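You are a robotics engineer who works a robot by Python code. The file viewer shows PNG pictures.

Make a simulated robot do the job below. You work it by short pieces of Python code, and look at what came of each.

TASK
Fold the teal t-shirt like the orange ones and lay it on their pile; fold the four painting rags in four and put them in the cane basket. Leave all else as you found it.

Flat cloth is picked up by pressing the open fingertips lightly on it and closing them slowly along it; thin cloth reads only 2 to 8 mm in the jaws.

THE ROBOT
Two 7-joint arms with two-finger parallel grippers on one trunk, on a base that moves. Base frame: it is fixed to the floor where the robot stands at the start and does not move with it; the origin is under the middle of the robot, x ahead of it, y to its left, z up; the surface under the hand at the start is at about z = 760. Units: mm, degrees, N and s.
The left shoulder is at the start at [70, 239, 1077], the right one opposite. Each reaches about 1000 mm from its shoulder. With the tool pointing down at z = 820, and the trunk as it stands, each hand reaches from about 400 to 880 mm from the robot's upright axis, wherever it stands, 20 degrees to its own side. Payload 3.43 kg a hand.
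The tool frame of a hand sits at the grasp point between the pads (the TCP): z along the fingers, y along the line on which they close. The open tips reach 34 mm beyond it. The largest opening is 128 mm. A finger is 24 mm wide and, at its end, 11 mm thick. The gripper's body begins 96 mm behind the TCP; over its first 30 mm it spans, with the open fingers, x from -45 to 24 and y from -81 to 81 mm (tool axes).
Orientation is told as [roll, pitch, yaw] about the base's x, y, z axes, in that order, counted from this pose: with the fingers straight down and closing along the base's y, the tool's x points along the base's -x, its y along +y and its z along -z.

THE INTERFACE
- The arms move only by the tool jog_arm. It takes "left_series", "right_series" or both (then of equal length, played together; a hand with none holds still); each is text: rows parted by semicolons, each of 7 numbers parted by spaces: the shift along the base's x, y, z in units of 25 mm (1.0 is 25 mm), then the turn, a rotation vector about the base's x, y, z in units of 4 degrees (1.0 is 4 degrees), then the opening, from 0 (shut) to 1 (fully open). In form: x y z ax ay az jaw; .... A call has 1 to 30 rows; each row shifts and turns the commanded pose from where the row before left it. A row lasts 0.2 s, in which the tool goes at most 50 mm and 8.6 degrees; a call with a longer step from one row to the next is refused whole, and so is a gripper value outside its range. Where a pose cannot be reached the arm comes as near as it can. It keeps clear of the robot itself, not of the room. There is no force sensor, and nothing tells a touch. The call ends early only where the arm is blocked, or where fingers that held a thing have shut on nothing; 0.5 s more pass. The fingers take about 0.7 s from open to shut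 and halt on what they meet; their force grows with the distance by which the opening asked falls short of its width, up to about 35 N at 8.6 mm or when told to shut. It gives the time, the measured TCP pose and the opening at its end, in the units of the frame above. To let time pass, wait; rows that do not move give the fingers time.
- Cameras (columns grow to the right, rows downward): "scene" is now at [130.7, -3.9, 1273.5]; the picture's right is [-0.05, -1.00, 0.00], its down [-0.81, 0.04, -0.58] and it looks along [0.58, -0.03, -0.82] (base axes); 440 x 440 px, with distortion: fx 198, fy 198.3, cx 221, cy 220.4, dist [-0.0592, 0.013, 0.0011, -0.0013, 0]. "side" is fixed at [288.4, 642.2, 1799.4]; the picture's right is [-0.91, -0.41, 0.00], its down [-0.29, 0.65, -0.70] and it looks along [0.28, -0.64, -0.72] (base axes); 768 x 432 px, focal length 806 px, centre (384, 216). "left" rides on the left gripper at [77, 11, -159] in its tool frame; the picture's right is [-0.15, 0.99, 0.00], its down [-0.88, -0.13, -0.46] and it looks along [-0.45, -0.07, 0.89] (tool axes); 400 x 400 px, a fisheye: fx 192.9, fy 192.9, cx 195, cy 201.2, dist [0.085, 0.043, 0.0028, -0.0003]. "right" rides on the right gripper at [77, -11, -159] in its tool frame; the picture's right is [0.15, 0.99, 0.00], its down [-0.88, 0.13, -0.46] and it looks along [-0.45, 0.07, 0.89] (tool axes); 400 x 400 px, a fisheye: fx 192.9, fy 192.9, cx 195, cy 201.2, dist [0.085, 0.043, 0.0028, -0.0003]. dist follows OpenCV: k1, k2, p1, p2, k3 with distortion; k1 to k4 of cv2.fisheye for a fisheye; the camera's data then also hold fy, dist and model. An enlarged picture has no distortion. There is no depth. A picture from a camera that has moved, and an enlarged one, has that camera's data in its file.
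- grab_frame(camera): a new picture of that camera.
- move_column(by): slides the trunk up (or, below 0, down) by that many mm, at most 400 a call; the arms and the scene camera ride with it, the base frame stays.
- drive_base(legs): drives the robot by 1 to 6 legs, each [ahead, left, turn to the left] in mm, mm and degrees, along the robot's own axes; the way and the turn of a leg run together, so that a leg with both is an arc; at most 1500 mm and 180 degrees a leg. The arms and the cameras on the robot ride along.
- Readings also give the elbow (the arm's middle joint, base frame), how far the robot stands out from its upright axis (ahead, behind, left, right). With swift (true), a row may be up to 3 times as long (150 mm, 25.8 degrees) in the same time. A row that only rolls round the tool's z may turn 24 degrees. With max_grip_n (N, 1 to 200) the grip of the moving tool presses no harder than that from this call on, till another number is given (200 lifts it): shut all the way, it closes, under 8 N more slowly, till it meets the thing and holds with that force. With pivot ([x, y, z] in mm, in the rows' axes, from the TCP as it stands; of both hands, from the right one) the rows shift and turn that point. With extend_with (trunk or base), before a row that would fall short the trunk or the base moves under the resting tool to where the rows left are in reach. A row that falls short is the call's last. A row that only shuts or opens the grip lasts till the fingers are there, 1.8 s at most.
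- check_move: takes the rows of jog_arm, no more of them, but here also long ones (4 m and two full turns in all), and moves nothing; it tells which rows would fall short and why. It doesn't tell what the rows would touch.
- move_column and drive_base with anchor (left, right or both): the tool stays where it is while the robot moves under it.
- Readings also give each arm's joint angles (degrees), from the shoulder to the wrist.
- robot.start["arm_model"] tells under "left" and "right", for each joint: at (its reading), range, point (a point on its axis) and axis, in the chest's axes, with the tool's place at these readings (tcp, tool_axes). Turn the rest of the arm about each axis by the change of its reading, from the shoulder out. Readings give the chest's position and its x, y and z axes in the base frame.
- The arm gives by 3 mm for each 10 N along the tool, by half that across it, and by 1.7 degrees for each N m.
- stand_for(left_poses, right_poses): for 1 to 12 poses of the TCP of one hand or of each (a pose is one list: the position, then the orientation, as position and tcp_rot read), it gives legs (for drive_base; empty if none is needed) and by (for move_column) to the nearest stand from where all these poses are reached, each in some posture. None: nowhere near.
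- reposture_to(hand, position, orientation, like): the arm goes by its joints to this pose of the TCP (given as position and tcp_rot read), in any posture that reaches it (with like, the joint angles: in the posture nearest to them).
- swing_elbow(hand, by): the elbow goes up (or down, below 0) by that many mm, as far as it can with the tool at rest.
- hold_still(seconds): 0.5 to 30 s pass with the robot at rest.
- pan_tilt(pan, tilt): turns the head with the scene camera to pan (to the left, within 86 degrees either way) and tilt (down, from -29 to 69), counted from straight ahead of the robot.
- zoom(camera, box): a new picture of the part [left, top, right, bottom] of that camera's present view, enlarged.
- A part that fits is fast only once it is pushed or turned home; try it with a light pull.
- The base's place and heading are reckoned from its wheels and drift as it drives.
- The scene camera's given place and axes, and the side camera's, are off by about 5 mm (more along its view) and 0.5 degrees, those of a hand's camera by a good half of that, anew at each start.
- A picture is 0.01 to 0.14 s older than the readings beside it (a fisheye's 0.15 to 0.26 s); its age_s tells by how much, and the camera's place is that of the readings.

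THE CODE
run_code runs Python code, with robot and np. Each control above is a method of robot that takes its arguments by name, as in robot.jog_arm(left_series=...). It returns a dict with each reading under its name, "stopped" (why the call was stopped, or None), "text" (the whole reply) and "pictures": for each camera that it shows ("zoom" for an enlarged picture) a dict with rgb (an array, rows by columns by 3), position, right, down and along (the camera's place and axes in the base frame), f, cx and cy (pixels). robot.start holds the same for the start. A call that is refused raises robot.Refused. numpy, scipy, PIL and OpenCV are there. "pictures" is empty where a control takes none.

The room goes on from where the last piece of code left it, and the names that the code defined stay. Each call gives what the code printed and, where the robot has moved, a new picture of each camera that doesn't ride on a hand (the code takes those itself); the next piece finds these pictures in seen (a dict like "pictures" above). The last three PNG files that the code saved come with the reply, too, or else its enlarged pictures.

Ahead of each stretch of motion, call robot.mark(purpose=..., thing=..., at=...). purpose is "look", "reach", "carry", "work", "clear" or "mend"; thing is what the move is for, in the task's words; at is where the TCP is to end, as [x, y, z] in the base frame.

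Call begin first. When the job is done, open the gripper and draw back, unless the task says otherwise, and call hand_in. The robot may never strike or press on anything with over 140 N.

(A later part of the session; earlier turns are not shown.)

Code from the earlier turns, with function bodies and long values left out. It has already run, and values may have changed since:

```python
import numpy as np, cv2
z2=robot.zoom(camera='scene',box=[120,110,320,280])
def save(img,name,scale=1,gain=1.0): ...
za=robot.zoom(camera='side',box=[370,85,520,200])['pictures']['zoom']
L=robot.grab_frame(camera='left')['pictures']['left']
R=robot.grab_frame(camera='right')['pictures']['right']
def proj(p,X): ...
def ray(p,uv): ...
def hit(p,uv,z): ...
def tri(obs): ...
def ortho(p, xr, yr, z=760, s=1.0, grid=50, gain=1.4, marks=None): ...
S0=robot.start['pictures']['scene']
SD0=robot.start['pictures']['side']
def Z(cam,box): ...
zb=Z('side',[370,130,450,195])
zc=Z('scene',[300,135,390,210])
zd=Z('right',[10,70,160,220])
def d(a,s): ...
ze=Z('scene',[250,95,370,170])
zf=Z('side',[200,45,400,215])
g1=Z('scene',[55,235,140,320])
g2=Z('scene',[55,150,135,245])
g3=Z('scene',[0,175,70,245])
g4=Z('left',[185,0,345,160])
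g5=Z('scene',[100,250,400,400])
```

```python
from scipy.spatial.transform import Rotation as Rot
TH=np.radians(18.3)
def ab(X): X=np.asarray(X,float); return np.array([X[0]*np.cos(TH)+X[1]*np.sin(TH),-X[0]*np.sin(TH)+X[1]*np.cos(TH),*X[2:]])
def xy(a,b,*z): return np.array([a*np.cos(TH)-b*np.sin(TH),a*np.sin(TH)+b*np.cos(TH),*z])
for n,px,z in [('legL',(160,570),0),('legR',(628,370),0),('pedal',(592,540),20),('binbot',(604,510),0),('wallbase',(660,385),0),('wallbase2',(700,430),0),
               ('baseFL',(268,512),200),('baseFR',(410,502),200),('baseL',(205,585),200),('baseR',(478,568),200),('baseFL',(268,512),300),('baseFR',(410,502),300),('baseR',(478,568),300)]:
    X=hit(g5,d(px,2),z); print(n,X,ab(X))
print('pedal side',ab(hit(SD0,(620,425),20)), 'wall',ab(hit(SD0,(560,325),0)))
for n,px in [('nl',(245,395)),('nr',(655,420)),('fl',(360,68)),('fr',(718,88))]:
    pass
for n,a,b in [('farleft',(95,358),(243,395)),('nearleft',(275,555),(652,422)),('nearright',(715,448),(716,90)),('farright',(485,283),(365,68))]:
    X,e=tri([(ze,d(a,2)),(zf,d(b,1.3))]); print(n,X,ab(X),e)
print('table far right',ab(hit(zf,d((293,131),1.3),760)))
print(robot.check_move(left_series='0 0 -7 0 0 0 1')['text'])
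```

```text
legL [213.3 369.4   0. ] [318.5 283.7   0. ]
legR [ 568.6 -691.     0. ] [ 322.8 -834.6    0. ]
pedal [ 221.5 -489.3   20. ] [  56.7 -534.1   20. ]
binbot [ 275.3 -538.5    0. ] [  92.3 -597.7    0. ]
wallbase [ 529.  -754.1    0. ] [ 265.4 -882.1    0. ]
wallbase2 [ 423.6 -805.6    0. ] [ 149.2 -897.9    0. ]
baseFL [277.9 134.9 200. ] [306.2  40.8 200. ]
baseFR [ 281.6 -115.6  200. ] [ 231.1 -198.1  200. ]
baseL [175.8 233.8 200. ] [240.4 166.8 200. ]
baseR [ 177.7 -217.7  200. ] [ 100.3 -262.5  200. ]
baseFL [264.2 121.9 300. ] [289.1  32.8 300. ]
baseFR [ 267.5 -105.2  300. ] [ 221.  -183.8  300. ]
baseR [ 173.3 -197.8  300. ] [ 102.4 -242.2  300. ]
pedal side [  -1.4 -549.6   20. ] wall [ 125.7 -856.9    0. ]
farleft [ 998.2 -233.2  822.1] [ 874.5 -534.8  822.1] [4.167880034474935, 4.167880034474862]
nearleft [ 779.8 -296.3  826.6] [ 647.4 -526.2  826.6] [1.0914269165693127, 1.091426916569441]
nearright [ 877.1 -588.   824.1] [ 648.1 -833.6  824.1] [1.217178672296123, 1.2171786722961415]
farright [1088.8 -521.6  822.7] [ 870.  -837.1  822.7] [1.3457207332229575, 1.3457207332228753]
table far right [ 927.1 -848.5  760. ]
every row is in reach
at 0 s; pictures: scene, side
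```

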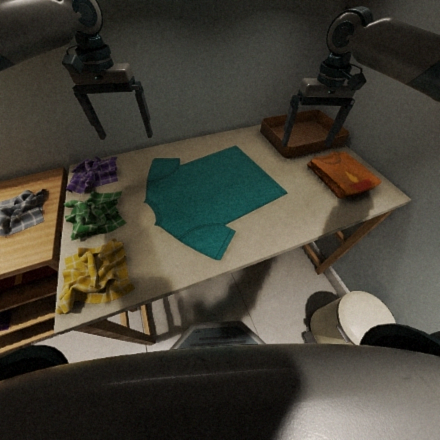

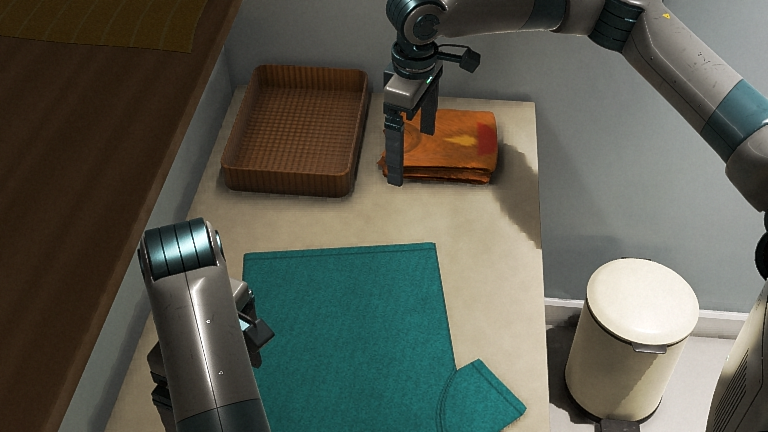

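```python
from scipy.optimize import least_squares
AM=robot.start['arm_model']
def fk(hand,q):
    m=AM[hand]; T=np.eye(4); pts=[]
    for i in range(7):
        ax=np.array(m['axis'][i]); ax=ax/np.linalg.norm(ax); p=np.array(m['point'][i])
        pts.append(T[:3,:3]@p+T[:3,3])
        Rm=Rot.from_rotvec(ax*np.radians(q[i]-m['at'][i])).as_matrix(); A=np.eye(4); A[:3,:3]=Rm; A[:3,3]=p-Rm@p
        T=T@A
    return T[:3,:3]@np.array(m['tcp'])+T[:3,3], T[:3,:3]@np.array(m['tool_axes']).T, np.array(pts)
R0=np.diag([-1.,1,-1])
def Rtool(rpy): return Rot.from_euler('xyz',rpy,degrees=True).as_matrix()@R0
def rpy_of(Rm): return Rot.from_matrix(Rm@R0.T).as_euler('xyz',degrees=True)
def ori(yaw,tilt=0,tdir=0):
    # yaw about z; then fingers lean by tilt toward the heading tdir
    ax=np.array([np.sin(np.radians(tdir)),-np.cos(np.radians(tdir)),0])
    return Rot.from_rotvec(ax*np.radians(tilt)).as_matrix()@Rot.from_euler('z',yaw,degrees=True).as_matrix()@R0
def ik(hand,P,Rm,stand,dz=0,q0=None):
    m=AM[hand]; Rb=Rot.from_euler('z',stand[2],degrees=True).as_matrix()
    c=np.array([stand[0],stand[1],0])+Rb@np.array([7.5,-2,1070+dz])
    Pc=Rb.T@(np.array(P)-c); Rc=Rb.T@Rm; lo,hi=np.array(m['range']).T
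    q0=np.array(m['at']) if q0 is None else q0
    def f(q):
        p,r,_=fk(hand,q)
        return np.r_[p-Pc,Rot.from_matrix(r@Rc.T).as_rotvec()*300,(q-q0)*0.01]
    s=least_squares(f,np.clip(q0,lo+3.1,hi-3.1),bounds=(lo+3,hi-3))
    pts=fk(hand,s.x)[2]@Rb.T+c
    return s.x,np.linalg.norm(s.fun[:6]),pts
print(fk('left',AM['left']['at'])[1])
PH=28.5
def uv2(u,v,*z):
    t=np.radians(PH); return np.array([u*np.cos(t)-v*np.sin(t),u*np.sin(t)+v*np.cos(t),*z])
for st_ab,h in [((20,-170),18.3),((50,-170),12)]:
  st=(*xy(*st_ab),h); print('stand',st)
  for dz in (0,):
    for hand,u,v,tilt in [('left',805,-200,0),('left',500,-200,0),('left',500,-200,35),('left',325,-200,0),('left',325,-200,20),('left',630,-200,0),('right',705,-500,0),('right',580,-500,30),('right',420,-500,0),('right',420,-500,20)]:
        for yaw in (PH+90,PH-90):
            q,e,pts=ik(hand,uv2(u,v,794),ori(yaw,tilt,PH),st,dz)
            print(hand,u,v,tilt,yaw,round(e,1),q.round(0),ab(pts[3]).round(0))
```

```text
[[-1.  0.  0.]
 [ 0.  1. -0.]
 [-0. -0. -1.]]
stand (np.float64(72.36722706729692), np.float64(-155.12248207977558), 18.3)
left 805 -200 0 118.5 0.0 [ 89.   7. -98.  37.  96. -85. 130.] [ 521.   87. 1059.]
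left 805 -200 0 -61.5 0.0 [ 88.   7. -95.  37.  93. -85. -49.] [ 521.   87. 1055.]
left 500 -200 0 118.5 18.8 [ 125.    6. -144.  112.  123.  -38.  169.] [ 459.   92. 1294.]
left 500 -200 0 -61.5 0.0 [ 90.  26. -97. 115.  87. -84.  10.] [ 492.  226. 1066.]
left 500 -200 35 118.5 61.3 [  47.   24.  -62.  133.   23. -112.  169.] [397. 217. 807.]
left 500 -200 35 -61.5 0.0 [  94.   18. -111.  134.   52.  -95.   40.] [ 510.  168. 1091.]
left 325 -200 0 118.5 35.4 [ 146.  -20. -144.  137.  151.   -9.  169.] [ 334.  -97. 1385.]
left 325 -200 0 -61.5 0.0 [ 87.  17. -96. 140.  83. -87.  43.] [ 512.  160. 1050.]
left 325 -200 20 118.5 101.8 [ 157.  -20. -144.  141.  150.   -5.  169.] [ 270.  -97. 1426.]
left 325 -200 20 -61.5 28.7 [ 130.  -17. -131.  141.   72.  -46.   75.] [ 411.  -83. 1316.]
left 630 -200 0 118.5 0.0 [ 89.  24. -96.  91.  90. -84. 168.] [ 497.  212. 1065.]
left 630 -200 0 -61.5 0.0 [ 90.  24. -96.  91.  90. -84. -12.] [ 497.  212. 1066.]
right 705 -500 0 118.5 0.0 [ 88.  23. -93.  61.  90. -86. -62.] [ 499. -550. 1055.]
right 705 -500 0 -61.5 0.0 [ 88.  23. -93.  61.  90. -86. 118.] [ 499. -550. 1055.]
right 580 -500 30 118.5 0.0 [  93.   48. -106.  118.   56.  -64.  -20.] [ 403. -708. 1078.]
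right 580 -500 30 -61.5 0.0 [ 67.  48. -72. 118.  52. -81. 147.] [ 384. -706.  960.]
right 420 -500 0 118.5 0.0 [ 89.  52. -96. 126.  86. -85. -26.] [ 379. -731. 1063.]
right 420 -500 0 -61.5 0.0 [ 85.  53. -91. 126.  85. -88. 154.] [ 378. -732. 1047.]
right 420 -500 20 118.5 0.0 [  91.   58. -103.  140.   62.  -76.  -14.] [ 347. -757. 1069.]
right 420 -500 20 -61.5 0.0 [ 71.  58. -79. 140.  61. -87. 160.] [ 335. -758.  996.]
stand (np.float64(100.84999139655403), np.float64(-145.7027084007534), 12)
left 805 -200 0 118.5 0.0 [ 90.  24. -98.  62.  94. -83. 145.] [ 566.  157. 1068.]
left 805 -200 0 -61.5 0.0 [ 89.  24. -96.  62.  92. -84. -35.] [ 566.  158. 1062.]
left 500 -200 0 118.5 49.9 [ 125.   15. -144.  117.  122.  -41.  169.] [ 513.  115. 1290.]
left 500 -200 0 -61.5 0.0 [ 90.  34. -97. 126.  86. -84.  18.] [ 543.  228. 1066.]
left 500 -200 35 118.5 83.2 [  38.   31.  -57.  141.   19. -112.  169.] [416. 229. 782.]
left 500 -200 35 -61.5 5.2 [ 106.   14. -126.  141.   55.  -87.   59.] [ 564.   93. 1173.]
left 325 -200 0 118.5 50.7 [ 148.  -20. -144.  141.  157.   -8.  169.] [ 361. -131. 1393.]
left 325 -200 0 -61.5 30.9 [ 119.    5. -128.  141.   88.  -46.   52.] [ 531.   25. 1263.]
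left 325 -200 20 118.5 177.6 [  23.   23.  -55.  141.   23. -112.  169.] [338. 184. 706.]
left 325 -200 20 -61.5 59.7 [ 130.  -20. -130.  141.   80.  -46.   79.] [ 440. -145. 1312.]
left 630 -200 0 118.5 0.0 [ 118.   21. -140.  104.  113.  -49.  169.] [ 532.  150. 1240.]
left 630 -200 0 -61.5 0.0 [ 90.  34. -97. 104.  89. -84.  -4.] [ 542.  231. 1069.]
right 705 -500 0 118.5 0.0 [ 88.  17. -93.  62.  90. -86. -61.] [ 502. -555. 1054.]
right 705 -500 0 -61.5 0.0 [ 88.  17. -93.  62.  90. -86. 119.] [ 502. -555. 1054.]
right 580 -500 30 118.5 0.0 [  93.   41. -106.  119.   56.  -64.  -18.] [ 410. -710. 1080.]
right 580 -500 30 -61.5 0.0 [ 66.  40. -71. 119.  51. -85. 146.] [ 388. -705.  941.]
right 420 -500 0 118.5 0.0 [ 89.  45. -96. 127.  85. -85. -25.] [ 386. -734. 1061.]
right 420 -500 0 -61.5 0.0 [ 84.  46. -90. 127.  84. -89. 155.] [ 384. -735. 1040.]
right 420 -500 20 118.5 0.0 [  91.   51. -103.  140.   61.  -77.  -12.] [ 356. -759. 1070.]
right 420 -500 20 -61.5 0.0 [ 69.  51. -76. 140.  61. -92. 159.] [ 340. -757.  973.]
at 0 s; pictures: none, as the robot has not moved
```

```python
ST={'r':robot.start}
def upd(r):
    ST['r']=r
    if r.get('stopped'): print('STOPPED',r['stopped'])
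    return r
def show(r=None):
    r=r or ST['r']
    for h in('left','right'):
        print(h,r[h+'_position'],r[h+'_tcp_rot'],'open',r[h+'_opening'],'q',r[h+'_joint angles'],'elb(ab)',ab(r[h+'_elbow']).round(0))
    print('base',r['robot x, y, heading'],'t',r['t'],'chest',r['chest position'])
def leg_to(x,y,h):
    x0,y0,h0=ST['r']['robot x, y, heading']; t=np.radians(h0)
    dl=np.array([[np.cos(t),np.sin(t)],[-np.sin(t),np.cos(t)]])@np.array([x-x0,y-y0]); w=np.radians(h-h0)
    V=np.eye(2) if abs(w)<1e-6 else np.array([[np.sin(w),-(1-np.cos(w))],[1-np.cos(w),np.sin(w)]])/w
    return [*map(float,np.linalg.solve(V,dl)),float(h-h0)]
tx,ty=xy(25,-150)
lg=leg_to(tx,ty,18.3); print(lg,tx,ty)
robot.mark(purpose='reach',thing='teal t-shirt',at=[*map(float,uv2(790,-185,860))])
r=upd(robot.drive_base(legs=[lg])); show()
```

```text
[50.80192130104228, -147.0964624982435, 18.3] 70.83450533615834 -134.56401024710047
left [637.0, 317.2, 976.6] [0.0, 0.2, 18.9] open 128.0 q [104.0, 36.2, -91.7, 82.4, 100.3, -97.9, 46.7] elb(ab) [ 445.  319. 1164.]
right [792.4, -204.8, 948.6] [-0.1, 0.2, 18.9] open 128.0 q [100.3, 43.6, -89.1, 88.5, 97.1, -98.2, 45.4] elb(ab) [ 429. -659. 1137.]
base [72.2, -136.5, 19.2] t 1.9 chest [77.7, -135.0, 1076.1]
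at 2 s; pictures: scene, side
```

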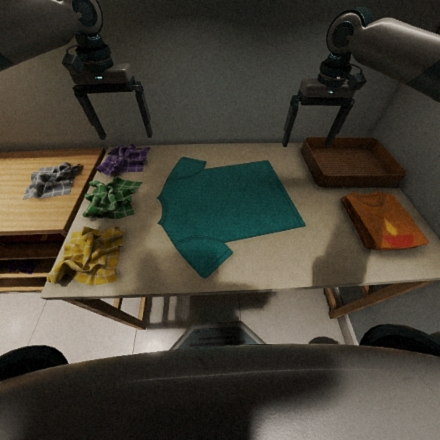

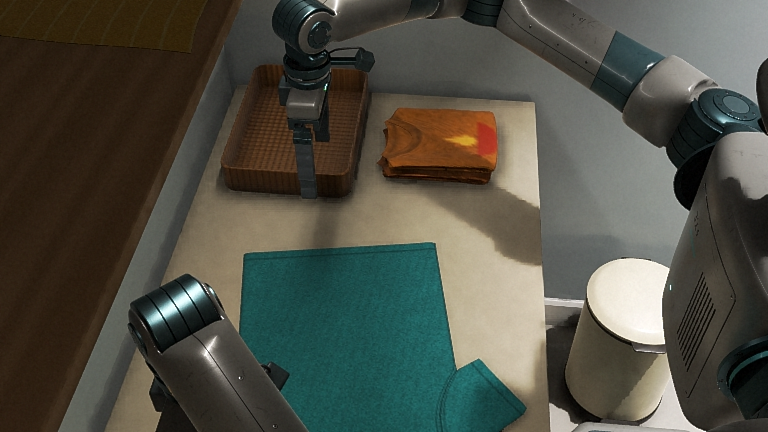

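```python
def rotcam(p,ang):
    Rz=Rot.from_euler('z',-ang,degrees=True).as_matrix(); q=dict(p)
    for k in('position','right','down','along'): q[k]=Rz@np.asarray(p[k])
    return q
def G(cam): return robot.grab_frame(camera=cam)['pictures'][cam]
def tool(h,r=None):
    r=r or ST['r']; return np.array(r[h+'_position'],float),Rtool(r[h+'_tcp_rot']),r[h+'_opening']
def tips(h,r=None):
    P,Rm,o=tool(h,r)
    return np.array([P+Rm@np.array([x,s*(o/2+t),34]) for s in(1,-1) for (x,t) in((12,0),(-12,0),(-12,11),(12,11))])
def over(p,X,scale=2,gain=1.5):
    im=np.clip(255*(np.asarray(p['rgb'])/255.)**(1/gain),0,255).astype(np.uint8)
    im=cv2.resize(im,None,fx=scale,fy=scale,interpolation=cv2.INTER_CUBIC)
    for u,v in proj(p,X): cv2.circle(im,(int(round((u+.5)*scale-.5)),int(round((v+.5)*scale-.5))),2,(255,0,0),-1)
    return im
hl=Z('left',[110,130,290,230]); hr=Z('right',[100,130,280,230])
save(np.hstack([over(hl,tips('left')),over(hr,tips('right'))]),'a.png')
sl=Z('scene',[85,90,165,160]); sr=Z('scene',[270,95,350,165])
save(np.hstack([over(sl,tips('left'),1.5,2),over(sr,tips('right'),1.5,2)]),'b.png')
s1=Z('scene',[150,140,315,290])
save(ortho(rotcam(s1,PH),(270,860),(-560,-30),z=761,s=1.6),'c.png')
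```

```text
at 2 s; pictures: a.png, b.png, c.png
```

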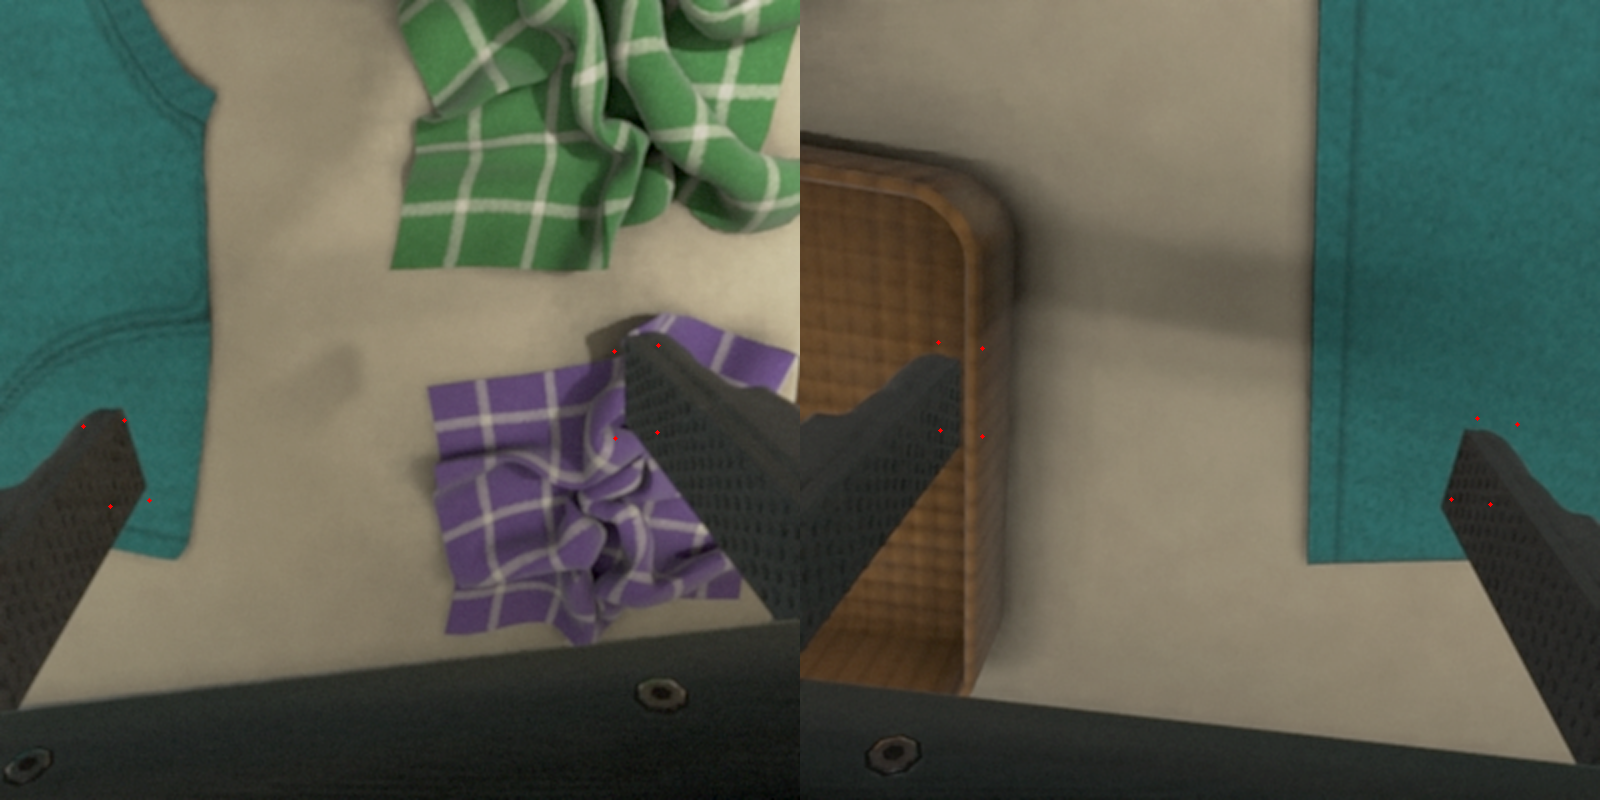

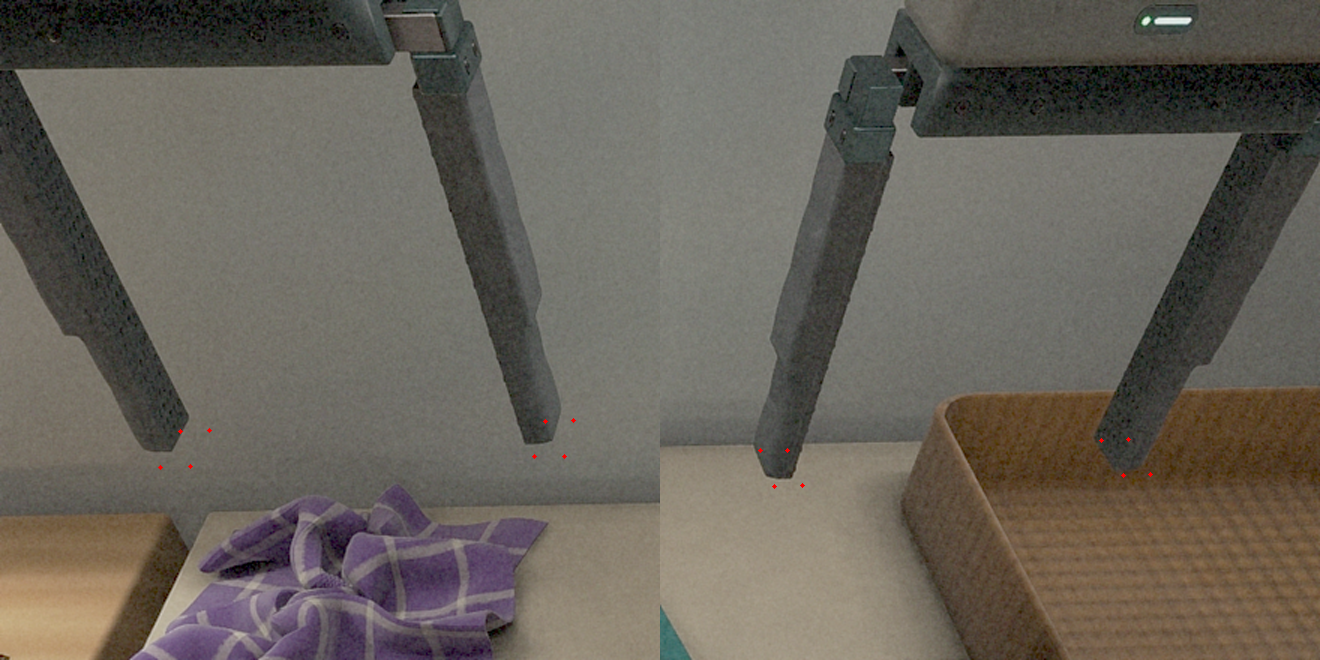

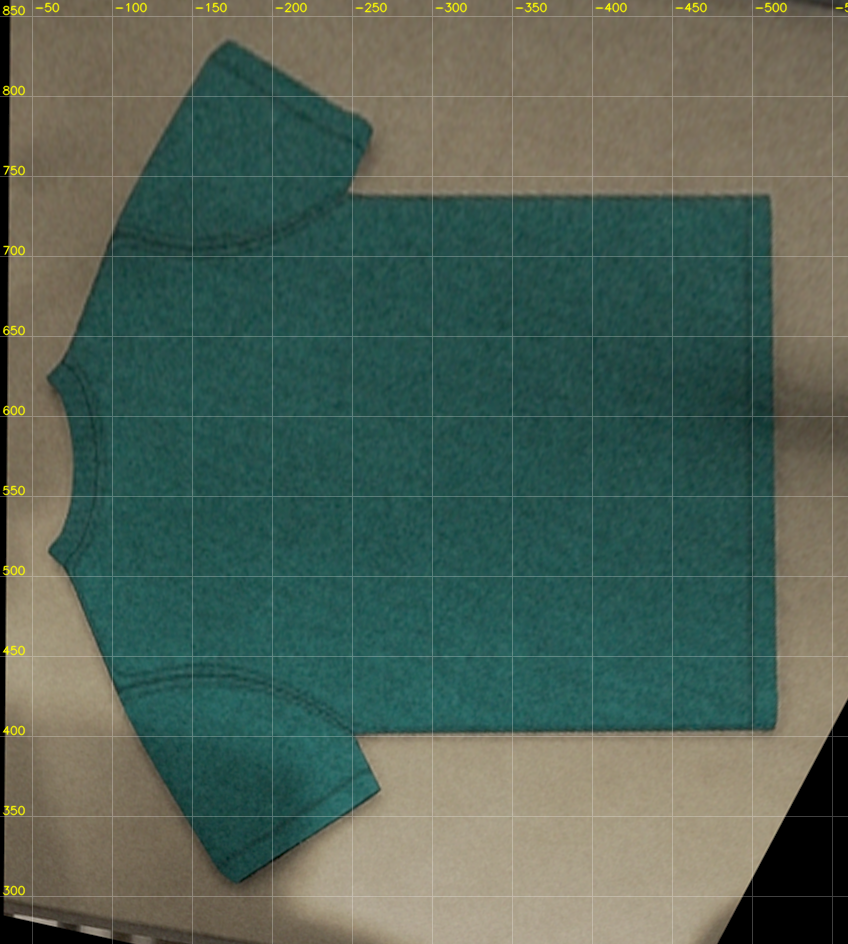

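```python
from scipy.spatial import cKDTree
def tealpts(p,up=4):
    a=cv2.GaussianBlur(np.asarray(p['rgb']).astype(np.float32),(0,0),0.7)
    a=cv2.resize(a,None,fx=up,fy=up,interpolation=cv2.INTER_LINEAR)
    c=(a[...,1]-a[...,0]); t=np.median(c[c>20]) if (c>20).sum()>100 else 40
    bg=-8
    m=((c>(t+bg)/2)&(a[...,2]>0.75*a[...,1])).astype(np.uint8)
    cs,_=cv2.findContours(m,cv2.RETR_EXTERNAL,cv2.CHAIN_APPROX_NONE); c=max(cs,key=len)[:,0].astype(float)
    c=(c+.5)/up-.5; H,W=p['rgb'].shape[:2]
    return c[(c[:,0]>3)&(c[:,1]>3)&(c[:,0]<W-4)&(c[:,1]<H-4)]
def camrays(p,pts):
    B=np.array([p['right'],p['down'],p['along']]); return np.array([B@ray(p,q) for q in pts])
l1=Z('left',[0,0,200,200]); r1=Z('right',[200,0,400,200]); sd1=Z('side',[230,230,560,432])
pics=[('scene',0,z2['pictures']['zoom']),('side',0,SD0),('side',0,sd1),('left',0,L),('right',0,R),('left',1,l1),('right',1,r1),('left',1,hl),('right',1,hr)]
ref=camrays(s1,tealpts(s1)[::2]); obs=[(n,s,p,camrays(p,tealpts(p)[::25])) for n,s,p in pics]
names=['scene','side','left','right']
def corr(p,c):
    B=np.array([p['right'],p['down'],p['along']],float).T
    U,_,Vt=np.linalg.svd(B); B=U@Vt
    B2=B@Rot.from_rotvec(np.radians(c[3:])).as_matrix(); q=dict(p)
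    q['position']=np.asarray(p['position'])+B@c[:3]; q['right'],q['down'],q['along']=B2.T; return q
def plane(p,rs,z):
    D=rs@np.array([p['right'],p['down'],p['along']]); return (p['position']+D*((z-p['position'][2])/D[:,2])[:,None])[:,:2]
tl=tips('left'); tr_=tips('right')
fo=[('left',hl,(tl[0]+tl[1])/2,d((626,382),2),0.7),('left',hl,(tl[4]+tl[5])/2,d((134.5,448),2),0.7),
    ('right',hr,(tr_[4]+tr_[5])/2,d((162,397),2),0.7),('right',hr,(tr_[0]+tr_[1])/2,d((654.5,467),2),0.7)]
for p,T,i0,dl in[(sl,tl,0,(-19,-12)),(sl,tl,4,(-11,-9)),(sr,tr_,0,(-8,-4)),(sr,tr_,4,(-9,-2))]:
    X=T[i0:i0+4].mean(0); fo.append(('scene',p,X,proj(p,X)+np.array(dl)/1.5,1.3))
gate=[np.ones(len(o[3]),bool) for o in obs]
def dists(x):
    C={n:x[6*i:6*i+6] for i,n in enumerate(names)}; z=761+x[24]
    Pr=plane(corr(s1,C['scene']),ref,z); Pr=np.array([np.convolve(np.r_[Pr[-4:,k],Pr[:,k],Pr[:4,k]],np.ones(9)/9,'valid') for k in(0,1)]).T
    Tn=np.roll(Pr,-8,0)-np.roll(Pr,8,0); N=np.c_[Tn[:,1],-Tn[:,0]]/np.linalg.norm(Tn,axis=1)[:,None]; kd=cKDTree(Pr); out=[]
    for j,(n,s,p,rs) in enumerate(obs):
        P=plane(corr(p,C[n]),rs,z)
        if s==0:
            w=np.radians(x[27]); P=P@np.array([[np.cos(w),np.sin(w)],[-np.sin(w),np.cos(w)]])+x[25:27]
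        dd,i=kd.query(P); out.append((((P-Pr[i])*N[i]).sum(1),dd))
    return C,out
def res(x):
    C,out=dists(x); r=[(o[0][g]-x[28+j])/3 for j,(o,g) in enumerate(zip(out,gate))]
    for n,p,X,uv,sg in fo: r.append((proj(corr(p,C[n]),X)-uv)/sg/1.5)
    sg=np.r_[[4,4,6,.4,.4,.4]*2,[2.5,2.5,3,.25,.25,.25]*2,1.5,2,2,.3,[1]*len(obs)]
    return np.concatenate(r+[x/sg])
x=np.zeros(28+len(obs))
for g in(18,6,3):
    gate=[o[1]<g for o in dists(x)[1]]
    x=least_squares(res,x,loss='soft_l1',diff_step=None,x_scale=1).x
C,out=dists(x)
np.set_printoptions(precision=2)
print(C,x[24:]); print([(g.sum(),len(g),round(float(o[0][g].std()),2)) for o,g in zip(out,gate)])
print([proj(corr(p,C[n]),X)-uv for n,p,X,uv,sg in fo]); np.set_printoptions(precision=1)
CAL=C
def Z(cam,box): return corr(robot.zoom(camera=cam,box=[int(b) for b in box])['pictures']['zoom'],CAL[cam])
def G(cam): return corr(robot.grab_frame(camera=cam)['pictures'][cam],CAL[cam])
s1c=corr(s1,CAL['scene'])
save(ortho(rotcam(s1c,PH),(270,860),(-560,-30),z=761+x[24],s=1.6),'c.png')
```

```text
{'scene': array([ 0.15,  0.46,  3.46, -0.07,  0.43, -0.24]), 'side': array([-2.08,  1.17,  7.38,  0.36,  0.01, -0.06]), 'left': array([-0.74,  2.07,  4.55, -0.26, -0.05, -0.06]), 'right': array([ 1.59, -1.51,  2.32, -0.  ,  0.47,  0.19])} [ 1.09 -0.69  0.04  0.51 -0.23 -0.18  0.23 -0.97 -0.95 -1.3  -0.45  0.3
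  0.53]
[(np.int64(129), 129, 0.7), (np.int64(70), 96, 0.8), (np.int64(172), 210, 0.59), (np.int64(75), 99, 1.19), (np.int64(74), 101, 0.81), (np.int64(130), 140, 0.73), (np.int64(136), 140, 0.54), (np.int64(50), 71, 0.62), (np.int64(58), 78, 0.65)]
[array([-0.89, -0.18]), array([0.15, 0.49]), array([1.78, 0.76]), array([-0.6 , -1.48]), array([-0.34, -1.37]), array([-2.2 , -1.57]), array([0.24, 0.63]), array([0.81, 0.93])]
at 2 s; pictures: c.png
```

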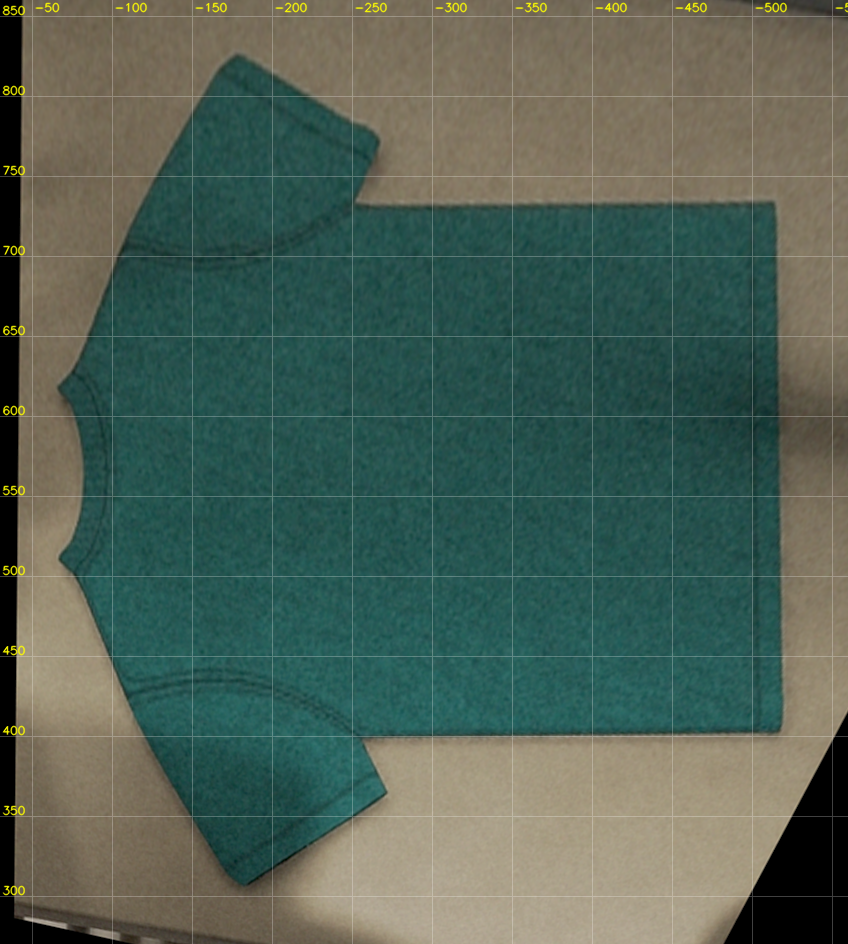

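```python
from scipy.interpolate import CubicHermiteSpline, PchipInterpolator
CMD={}
def sync(hs=('left','right')):
    for h in hs:
        P,Rm,o=tool(h); CMD[h]=[P,Rm,CMD[h][2] if h in CMD else o]
sync()
def tipof(h): P,Rm,o=CMD[h]; return P+34*Rm[:,2]
def mtip(h): P,Rm,o=tool(h); return P+34*Rm[:,2]
def sample(h,keys,n,start=None):
    # keys: (row, fingertip-centre position, R, opening mm); None keeps the one before
    P0,Ra,o0=start or CMD[h]; ks=[0]; Ps=[P0+34*Ra[:,2]]; Rs=[Ra]; os_=[o0]
    for k,P,Rm,o in keys:
        ks.append(k); Ps.append(Ps[-1] if P is None else np.array(P,float)); Rs.append(Rs[-1] if Rm is None else Rm); os_.append(os_[-1] if o is None else o)
    Rmid=Rs[len(Rs)//2]
    V=np.array([np.r_[P,Rot.from_matrix(Rm@Rmid.T).as_rotvec()] for P,Rm in zip(Ps,Rs)]); ks=np.array(ks,float)
    if len(ks)>2: D=PchipInterpolator(ks,V).derivative()(ks)
    else: D=np.zeros_like(V)
    D[0]=0.5*(V[1]-V[0])/(ks[1]-ks[0]); D[-1]=0.4*(V[-1]-V[-2])/(ks[-1]-ks[-2])
    sp=CubicHermiteSpline(ks,V,D); out=[]
    for k in range(1,n+1):
        v=sp(min(k,ks[-1])); Rm=Rot.from_rotvec(v[3:]).as_matrix()@Rmid
        out.append([v[:3]-34*Rm[:,2],Rm,float(np.interp(k,ks,os_))])
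    return out
def series(prev,poses):
    rows=[]; mx=[0,0]
    for P,Rm,o in poses:
        dp=P-prev[0]; dr=Rot.from_matrix(Rm@prev[1].T).as_rotvec(degrees=True)
        mx=[max(mx[0],np.linalg.norm(dp)),max(mx[1],np.linalg.norm(dr))]
        rows.append(' '.join('%.4f'%v for v in [*dp/25,*dr/4,min(1,max(0,o/128))])); prev=[P,Rm,o]
    return '; '.join(rows),mx
def go(left=None,right=None,check=False,quiet=False,**kw):
    K={h:k for h,k in(('left',left),('right',right)) if k}; n=int(np.ceil(max(k[-1][0] for k in K.values())))
    S={h:sample(h,k,n) for h,k in K.items()}; args={}
    for h in K:
        args[h+'_series'],mx=series(CMD[h],S[h])
        if check or mx[0]>50 or mx[1]>8.6: print(h,'rows',n,'max step',np.round(mx,1))
    c=robot.check_move(**args)['text']
    if check or 'every row is in reach' not in c:
        print(c)
        if check: return S
        raise RuntimeError('not in reach')
    r=upd(robot.jog_arm(**args,**kw))
    for h in K:
        CMD[h]=S[h][-1]
        if not quiet: print(h,'tip(ab)',ab(mtip(h)),'err',mtip(h)-tipof(h),'rot err %.1f'%np.degrees(Rot.from_matrix(tool(h)[1]@CMD[h][1].T).magnitude()),'open',r[h+'_opening'],'elb',ab(r[h+'_elbow']).round(0))
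    if r.get('stopped'): print(r['text']); raise RuntimeError('stopped')
    return r
def chk(left=None,right=None):
    # long rows through a list of (tip,R)
    for h,K in(('left',left),('right',right)):
        if K:
            s,_=series(CMD[h],[[np.array(P)-34*Rm[:,2],Rm,40] for P,Rm in K]); print(h,robot.check_move(**{h+'_series':s})['text'])
def mark(p,t,at): robot.mark(purpose=p,thing=t,at=[float(round(v,1)) for v in np.array(at)+[0,0,34]])
YL=PH-90; YR=PH+90
chk(left=[(uv2(788,-192,800),ori(YL)),(uv2(788,-192,757),ori(YL)),(uv2(655,-192,860),ori(YL,22,PH)),(uv2(535,-192,775),ori(YL,45,PH)),(uv2(480,-192,800),ori(YL,45,PH))],
    right=[(uv2(710,-498,800),ori(YR)),(uv2(710,-498,757),ori(YR)),(uv2(655,-498,800),ori(YR,22,PH)),(uv2(615,-498,775),ori(YR,45,PH)),(uv2(560,-498,800),ori(YR,45,PH))])
chk(left=[(uv2(500,-192,850),ori(YL)),(uv2(345,-192,800),ori(YL)),(uv2(345,-192,757),ori(YL)),(uv2(480,-192,860),ori(YL,-15,PH)),(uv2(595,-192,775),ori(YL,-40,PH)),(uv2(650,-192,800),ori(YL,-40,PH))],
    right=[(uv2(425,-502,800),ori(YR)),(uv2(425,-502,757),ori(YR)),(uv2(480,-502,800),ori(YR,-20,PH)),(uv2(520,-502,775),ori(YR,-40,PH)),(uv2(580,-502,800),ori(YR,-40,PH))])
```

```text
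left every row is in reach
right every row is in reach
left every row is in reach
right every row is in reach
at 2 s; pictures: scene, side
```

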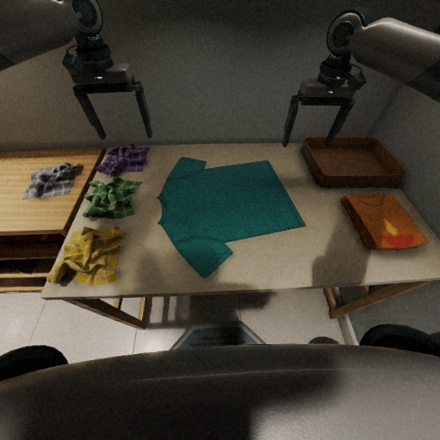

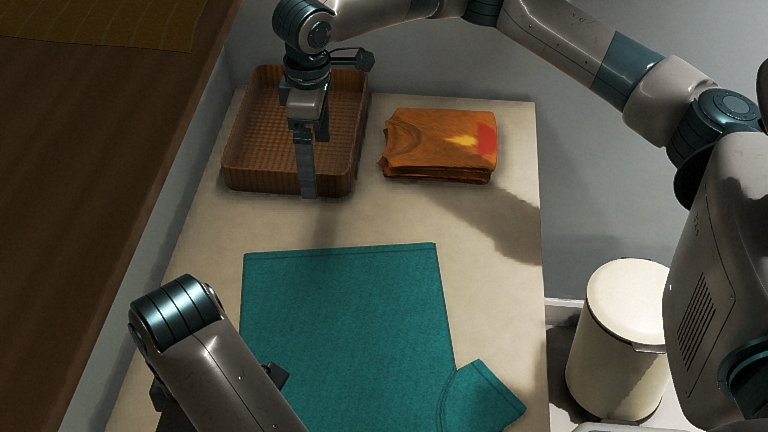

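```python
mark('reach','teal t-shirt',uv2(788,-192,758))
go(left=[(11,uv2(770,-170,825),ori(YL+6),40),(14,uv2(788,-192,780),ori(YL),36)],
   right=[(12,uv2(712,-500,825),ori(YR-7),36),(14,uv2(711,-498,780),ori(YR),30)])
show()
def handview(h,box=None):
    return Z(h,box or [130,110,270,250])
hl=handview('left'); hr=handview('right')
def down(T,z): T=T.copy(); T[:,2]=z; return T
save(np.hstack([over(hl,down(tips('left'),762)),over(hr,down(tips('right'),762))]),'a.png')
```

```text
right rows 14 max step [23.5  9.5]
Traceback (most recent call last):
  File "code13", line 3, in <module>
    go(left=[(11,uv2(770,-170,825),ori(YL+6),40),(14,uv2(788,-192,780),ori(YL),36)],
    ~~^^^^^^^^^^^^^^^^^^^^^^^^^^^^^^^^^^^^^^^^^^^^^^^^^^^^^^^^^^^^^^^^^^^^^^^^^^^^^^
  File "code12", line 43, in go
    r=upd(robot.jog_arm(**args,**kw))
          ~~~~~~~~~~~~~^^^^^^^^^^^^^
Refused: row 5 steps farther than a row can; nothing moved
at 2 s; pictures: scene, side
```

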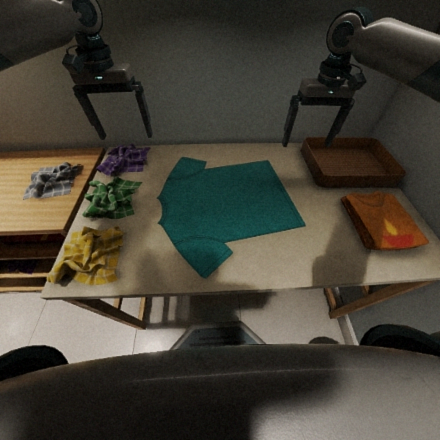

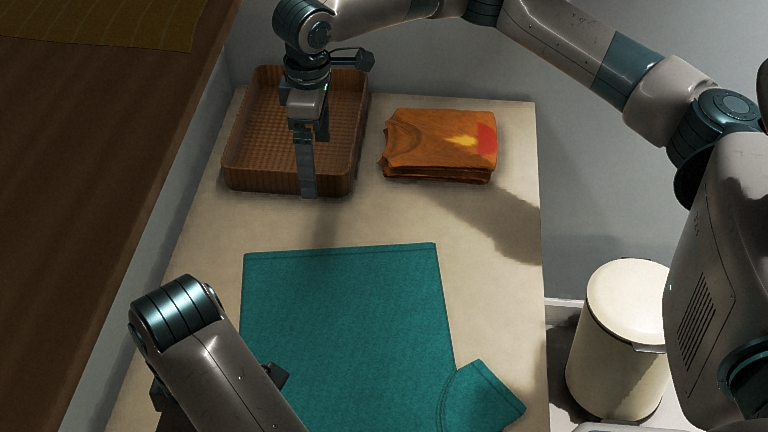

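```python
def go(left=None,right=None,check=False,quiet=False,**kw):
    K0={h:k for h,k in(('left',left),('right',right)) if k}; n0=max(k[-1][0] for k in K0.values()); n=int(np.ceil(n0))
    while True:
        K={h:[(k[0]*n/n0,*k[1:]) for k in ks] for h,ks in K0.items()}
        S={h:sample(h,k,n) for h,k in K.items()}; ok=True
        for h in K:
            _,mx=series(CMD[h],S[h]); ok&=(mx[0]<=49 and mx[1]<=8.45)
        if ok: break
        n+=1
    if n!=n0 or check: print('rows',n)
    if n>30: raise RuntimeError('over 30 rows')
    args={h+'_series':series(CMD[h],S[h])[0] for h in K}
    c=robot.check_move(**args)['text']
    if check or 'every row is in reach' not in c:
        print(c)
        if check: return S
        raise RuntimeError('not in reach')
    r=upd(robot.jog_arm(**args,**kw))
    for h in K:
        CMD[h]=S[h][-1]
        if not quiet: print(h,'tip(ab)',ab(mtip(h)),'err',mtip(h)-tipof(h),'rot err %.1f'%np.degrees(Rot.from_matrix(tool(h)[1]@CMD[h][1].T).magnitude()),'open',r[h+'_opening'],'elb',ab(r[h+'_elbow']).round(0))
    if r.get('stopped'): print(r['text']); raise RuntimeError('stopped')
    return r
mark('reach','teal t-shirt',uv2(788,-192,758))
go(left=[(11,uv2(770,-170,825),ori(YL+6),40),(14,uv2(788,-192,780),ori(YL),36)],
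   right=[(12,uv2(712,-500,825),ori(YR-7),36),(14,uv2(711,-498,780),ori(YR),30)])
show()
def handview(h,box=None):
    return Z(h,box or [130,110,270,250])
hl=handview('left'); hr=handview('right')
def down(T,z): T=T.copy(); T[:,2]=z; return T
save(np.hstack([over(hl,down(tips('left'),762)),over(hr,down(tips('right'),762))]),'a.png')
```

```text
rows 16
left tip(ab) [807.9 -48.9 781.3] err [-1.8 -0.1  1.3] rot err 0.3 open 37.0 elb [ 520.  136. 1069.]
right tip(ab) [ 786.3 -363.2  781. ] err [-1.9  0.4  1. ] rot err 0.3 open 30.0 elb [ 498. -549. 1064.]
left [782.5, 207.2, 815.3] [-0.2, 0.1, -61.3] open 37.0 q [89.7, 10.1, -92.8, 49.4, 91.6, -87.6, -41.0] elb(ab) [ 520.  136. 1069.]
right [860.5, -98.0, 815.0] [-0.2, 0.0, 118.3] open 30.0 q [88.8, 26.6, -90.5, 65.0, 89.2, -88.2, -61.0] elb(ab) [ 498. -549. 1064.]
base [72.2, -136.7, 19.2] t 6.3 chest [78.0, -134.9, 1072.1]
at 6 s; pictures: scene, side, a.png
```

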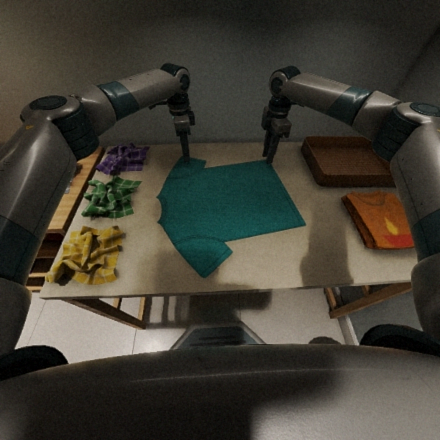

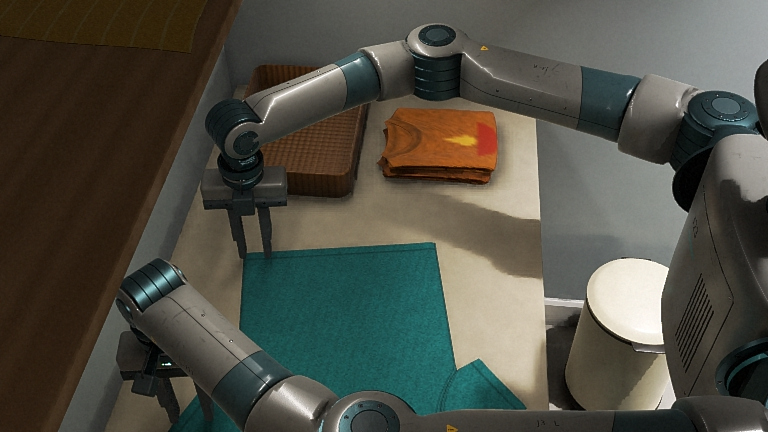

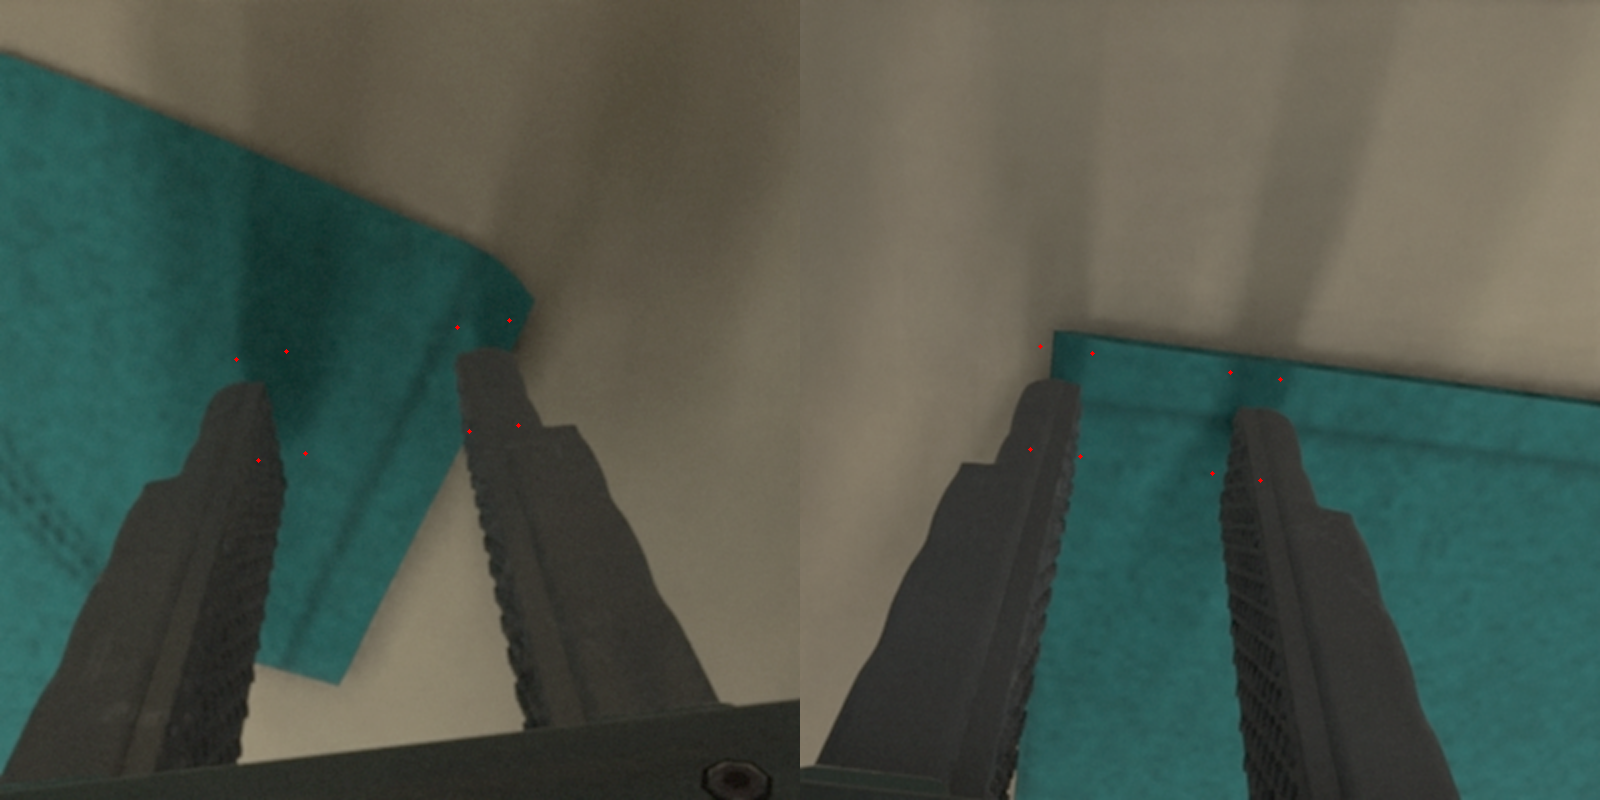

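```python
go(left=[(4,uv2(788,-192,757.5),None,None)],right=[(4,uv2(711,-498,757.5),None,None)])
hl=handview('left'); hr=handview('right')
save(np.hstack([over(hl,down(tips('left'),762)),over(hr,down(tips('right'),762))]),'a.png')
save(Z('side',[215,215,305,275])['rgb'],'b.png',1,1.4)
```

```text
left tip(ab) [807.9 -48.8 762.5] err [-1.8  0.1  5. ] rot err 0.2 open 35.6 elb [ 520.  133. 1057.]
right tip(ab) [ 786.6 -363.3  761.9] err [-1.6  0.4  4.4] rot err 0.3 open 29.9 elb [ 498. -547. 1052.]
at 8 s; pictures: scene, side, a.png, b.png
```

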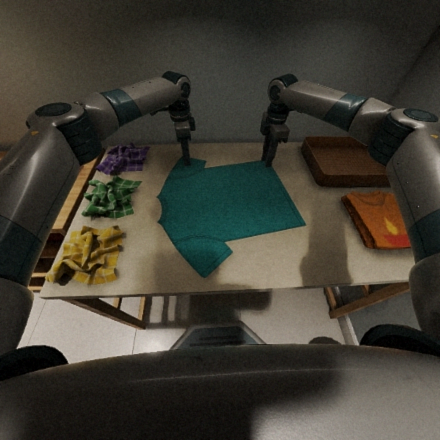

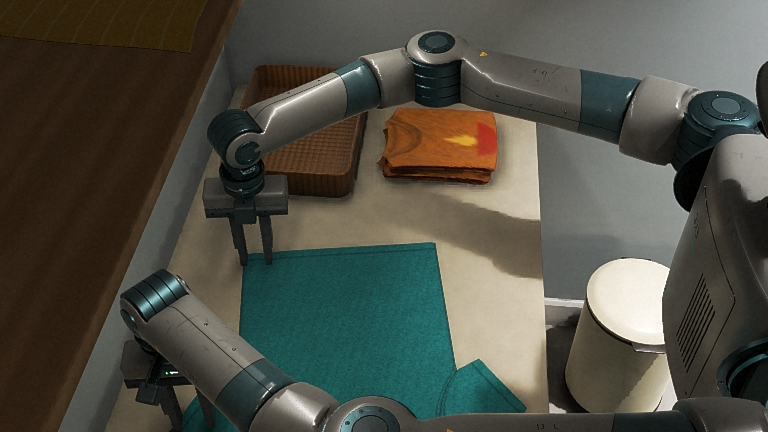

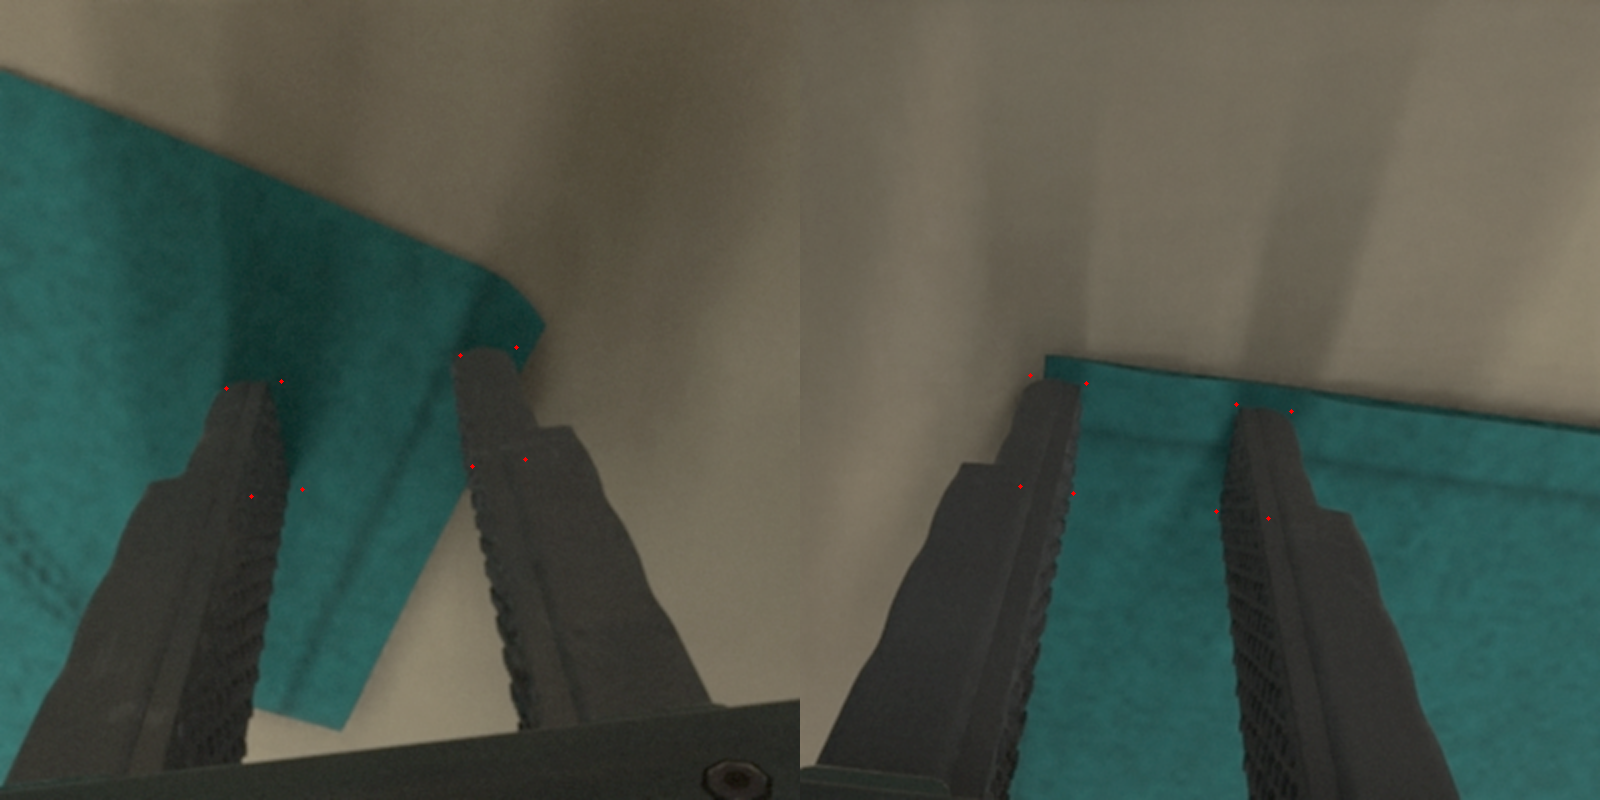

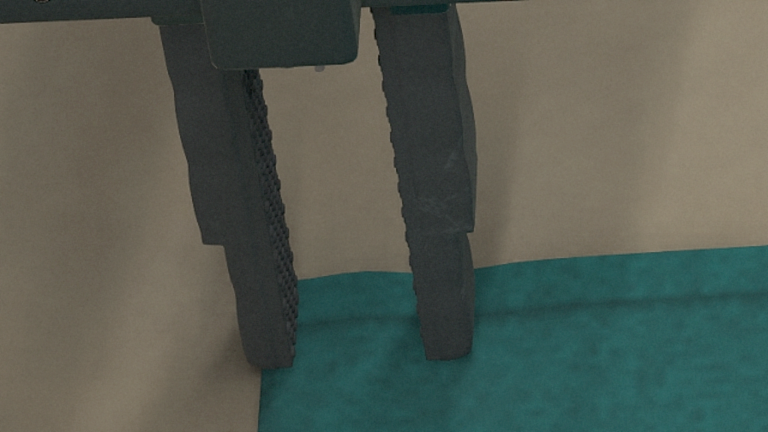

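```python
go(left=[(7,uv2(772,-192,758),None,0),(8,None,None,0)],right=[(7,uv2(698,-498,758),None,0),(8,None,None,0)])
hl=handview('left'); hr=handview('right')
save(np.hstack([hl['rgb'],hr['rgb']]),'a.png',2,1.5)
save(Z('side',[215,215,305,275])['rgb'],'b.png',1,1.4)
```

```text
left tip(ab) [793.9 -51.2 762.6] err [-0.2  1.1  4.6] rot err 0.3 open 2.2 elb [ 518.  152. 1057.]
right tip(ab) [ 775.1 -365.   762. ] err [-0.5  1.5  4. ] rot err 0.1 open 2.5 elb [ 493. -559. 1052.]
at 10 s; pictures: scene, side, a.png, b.png
```

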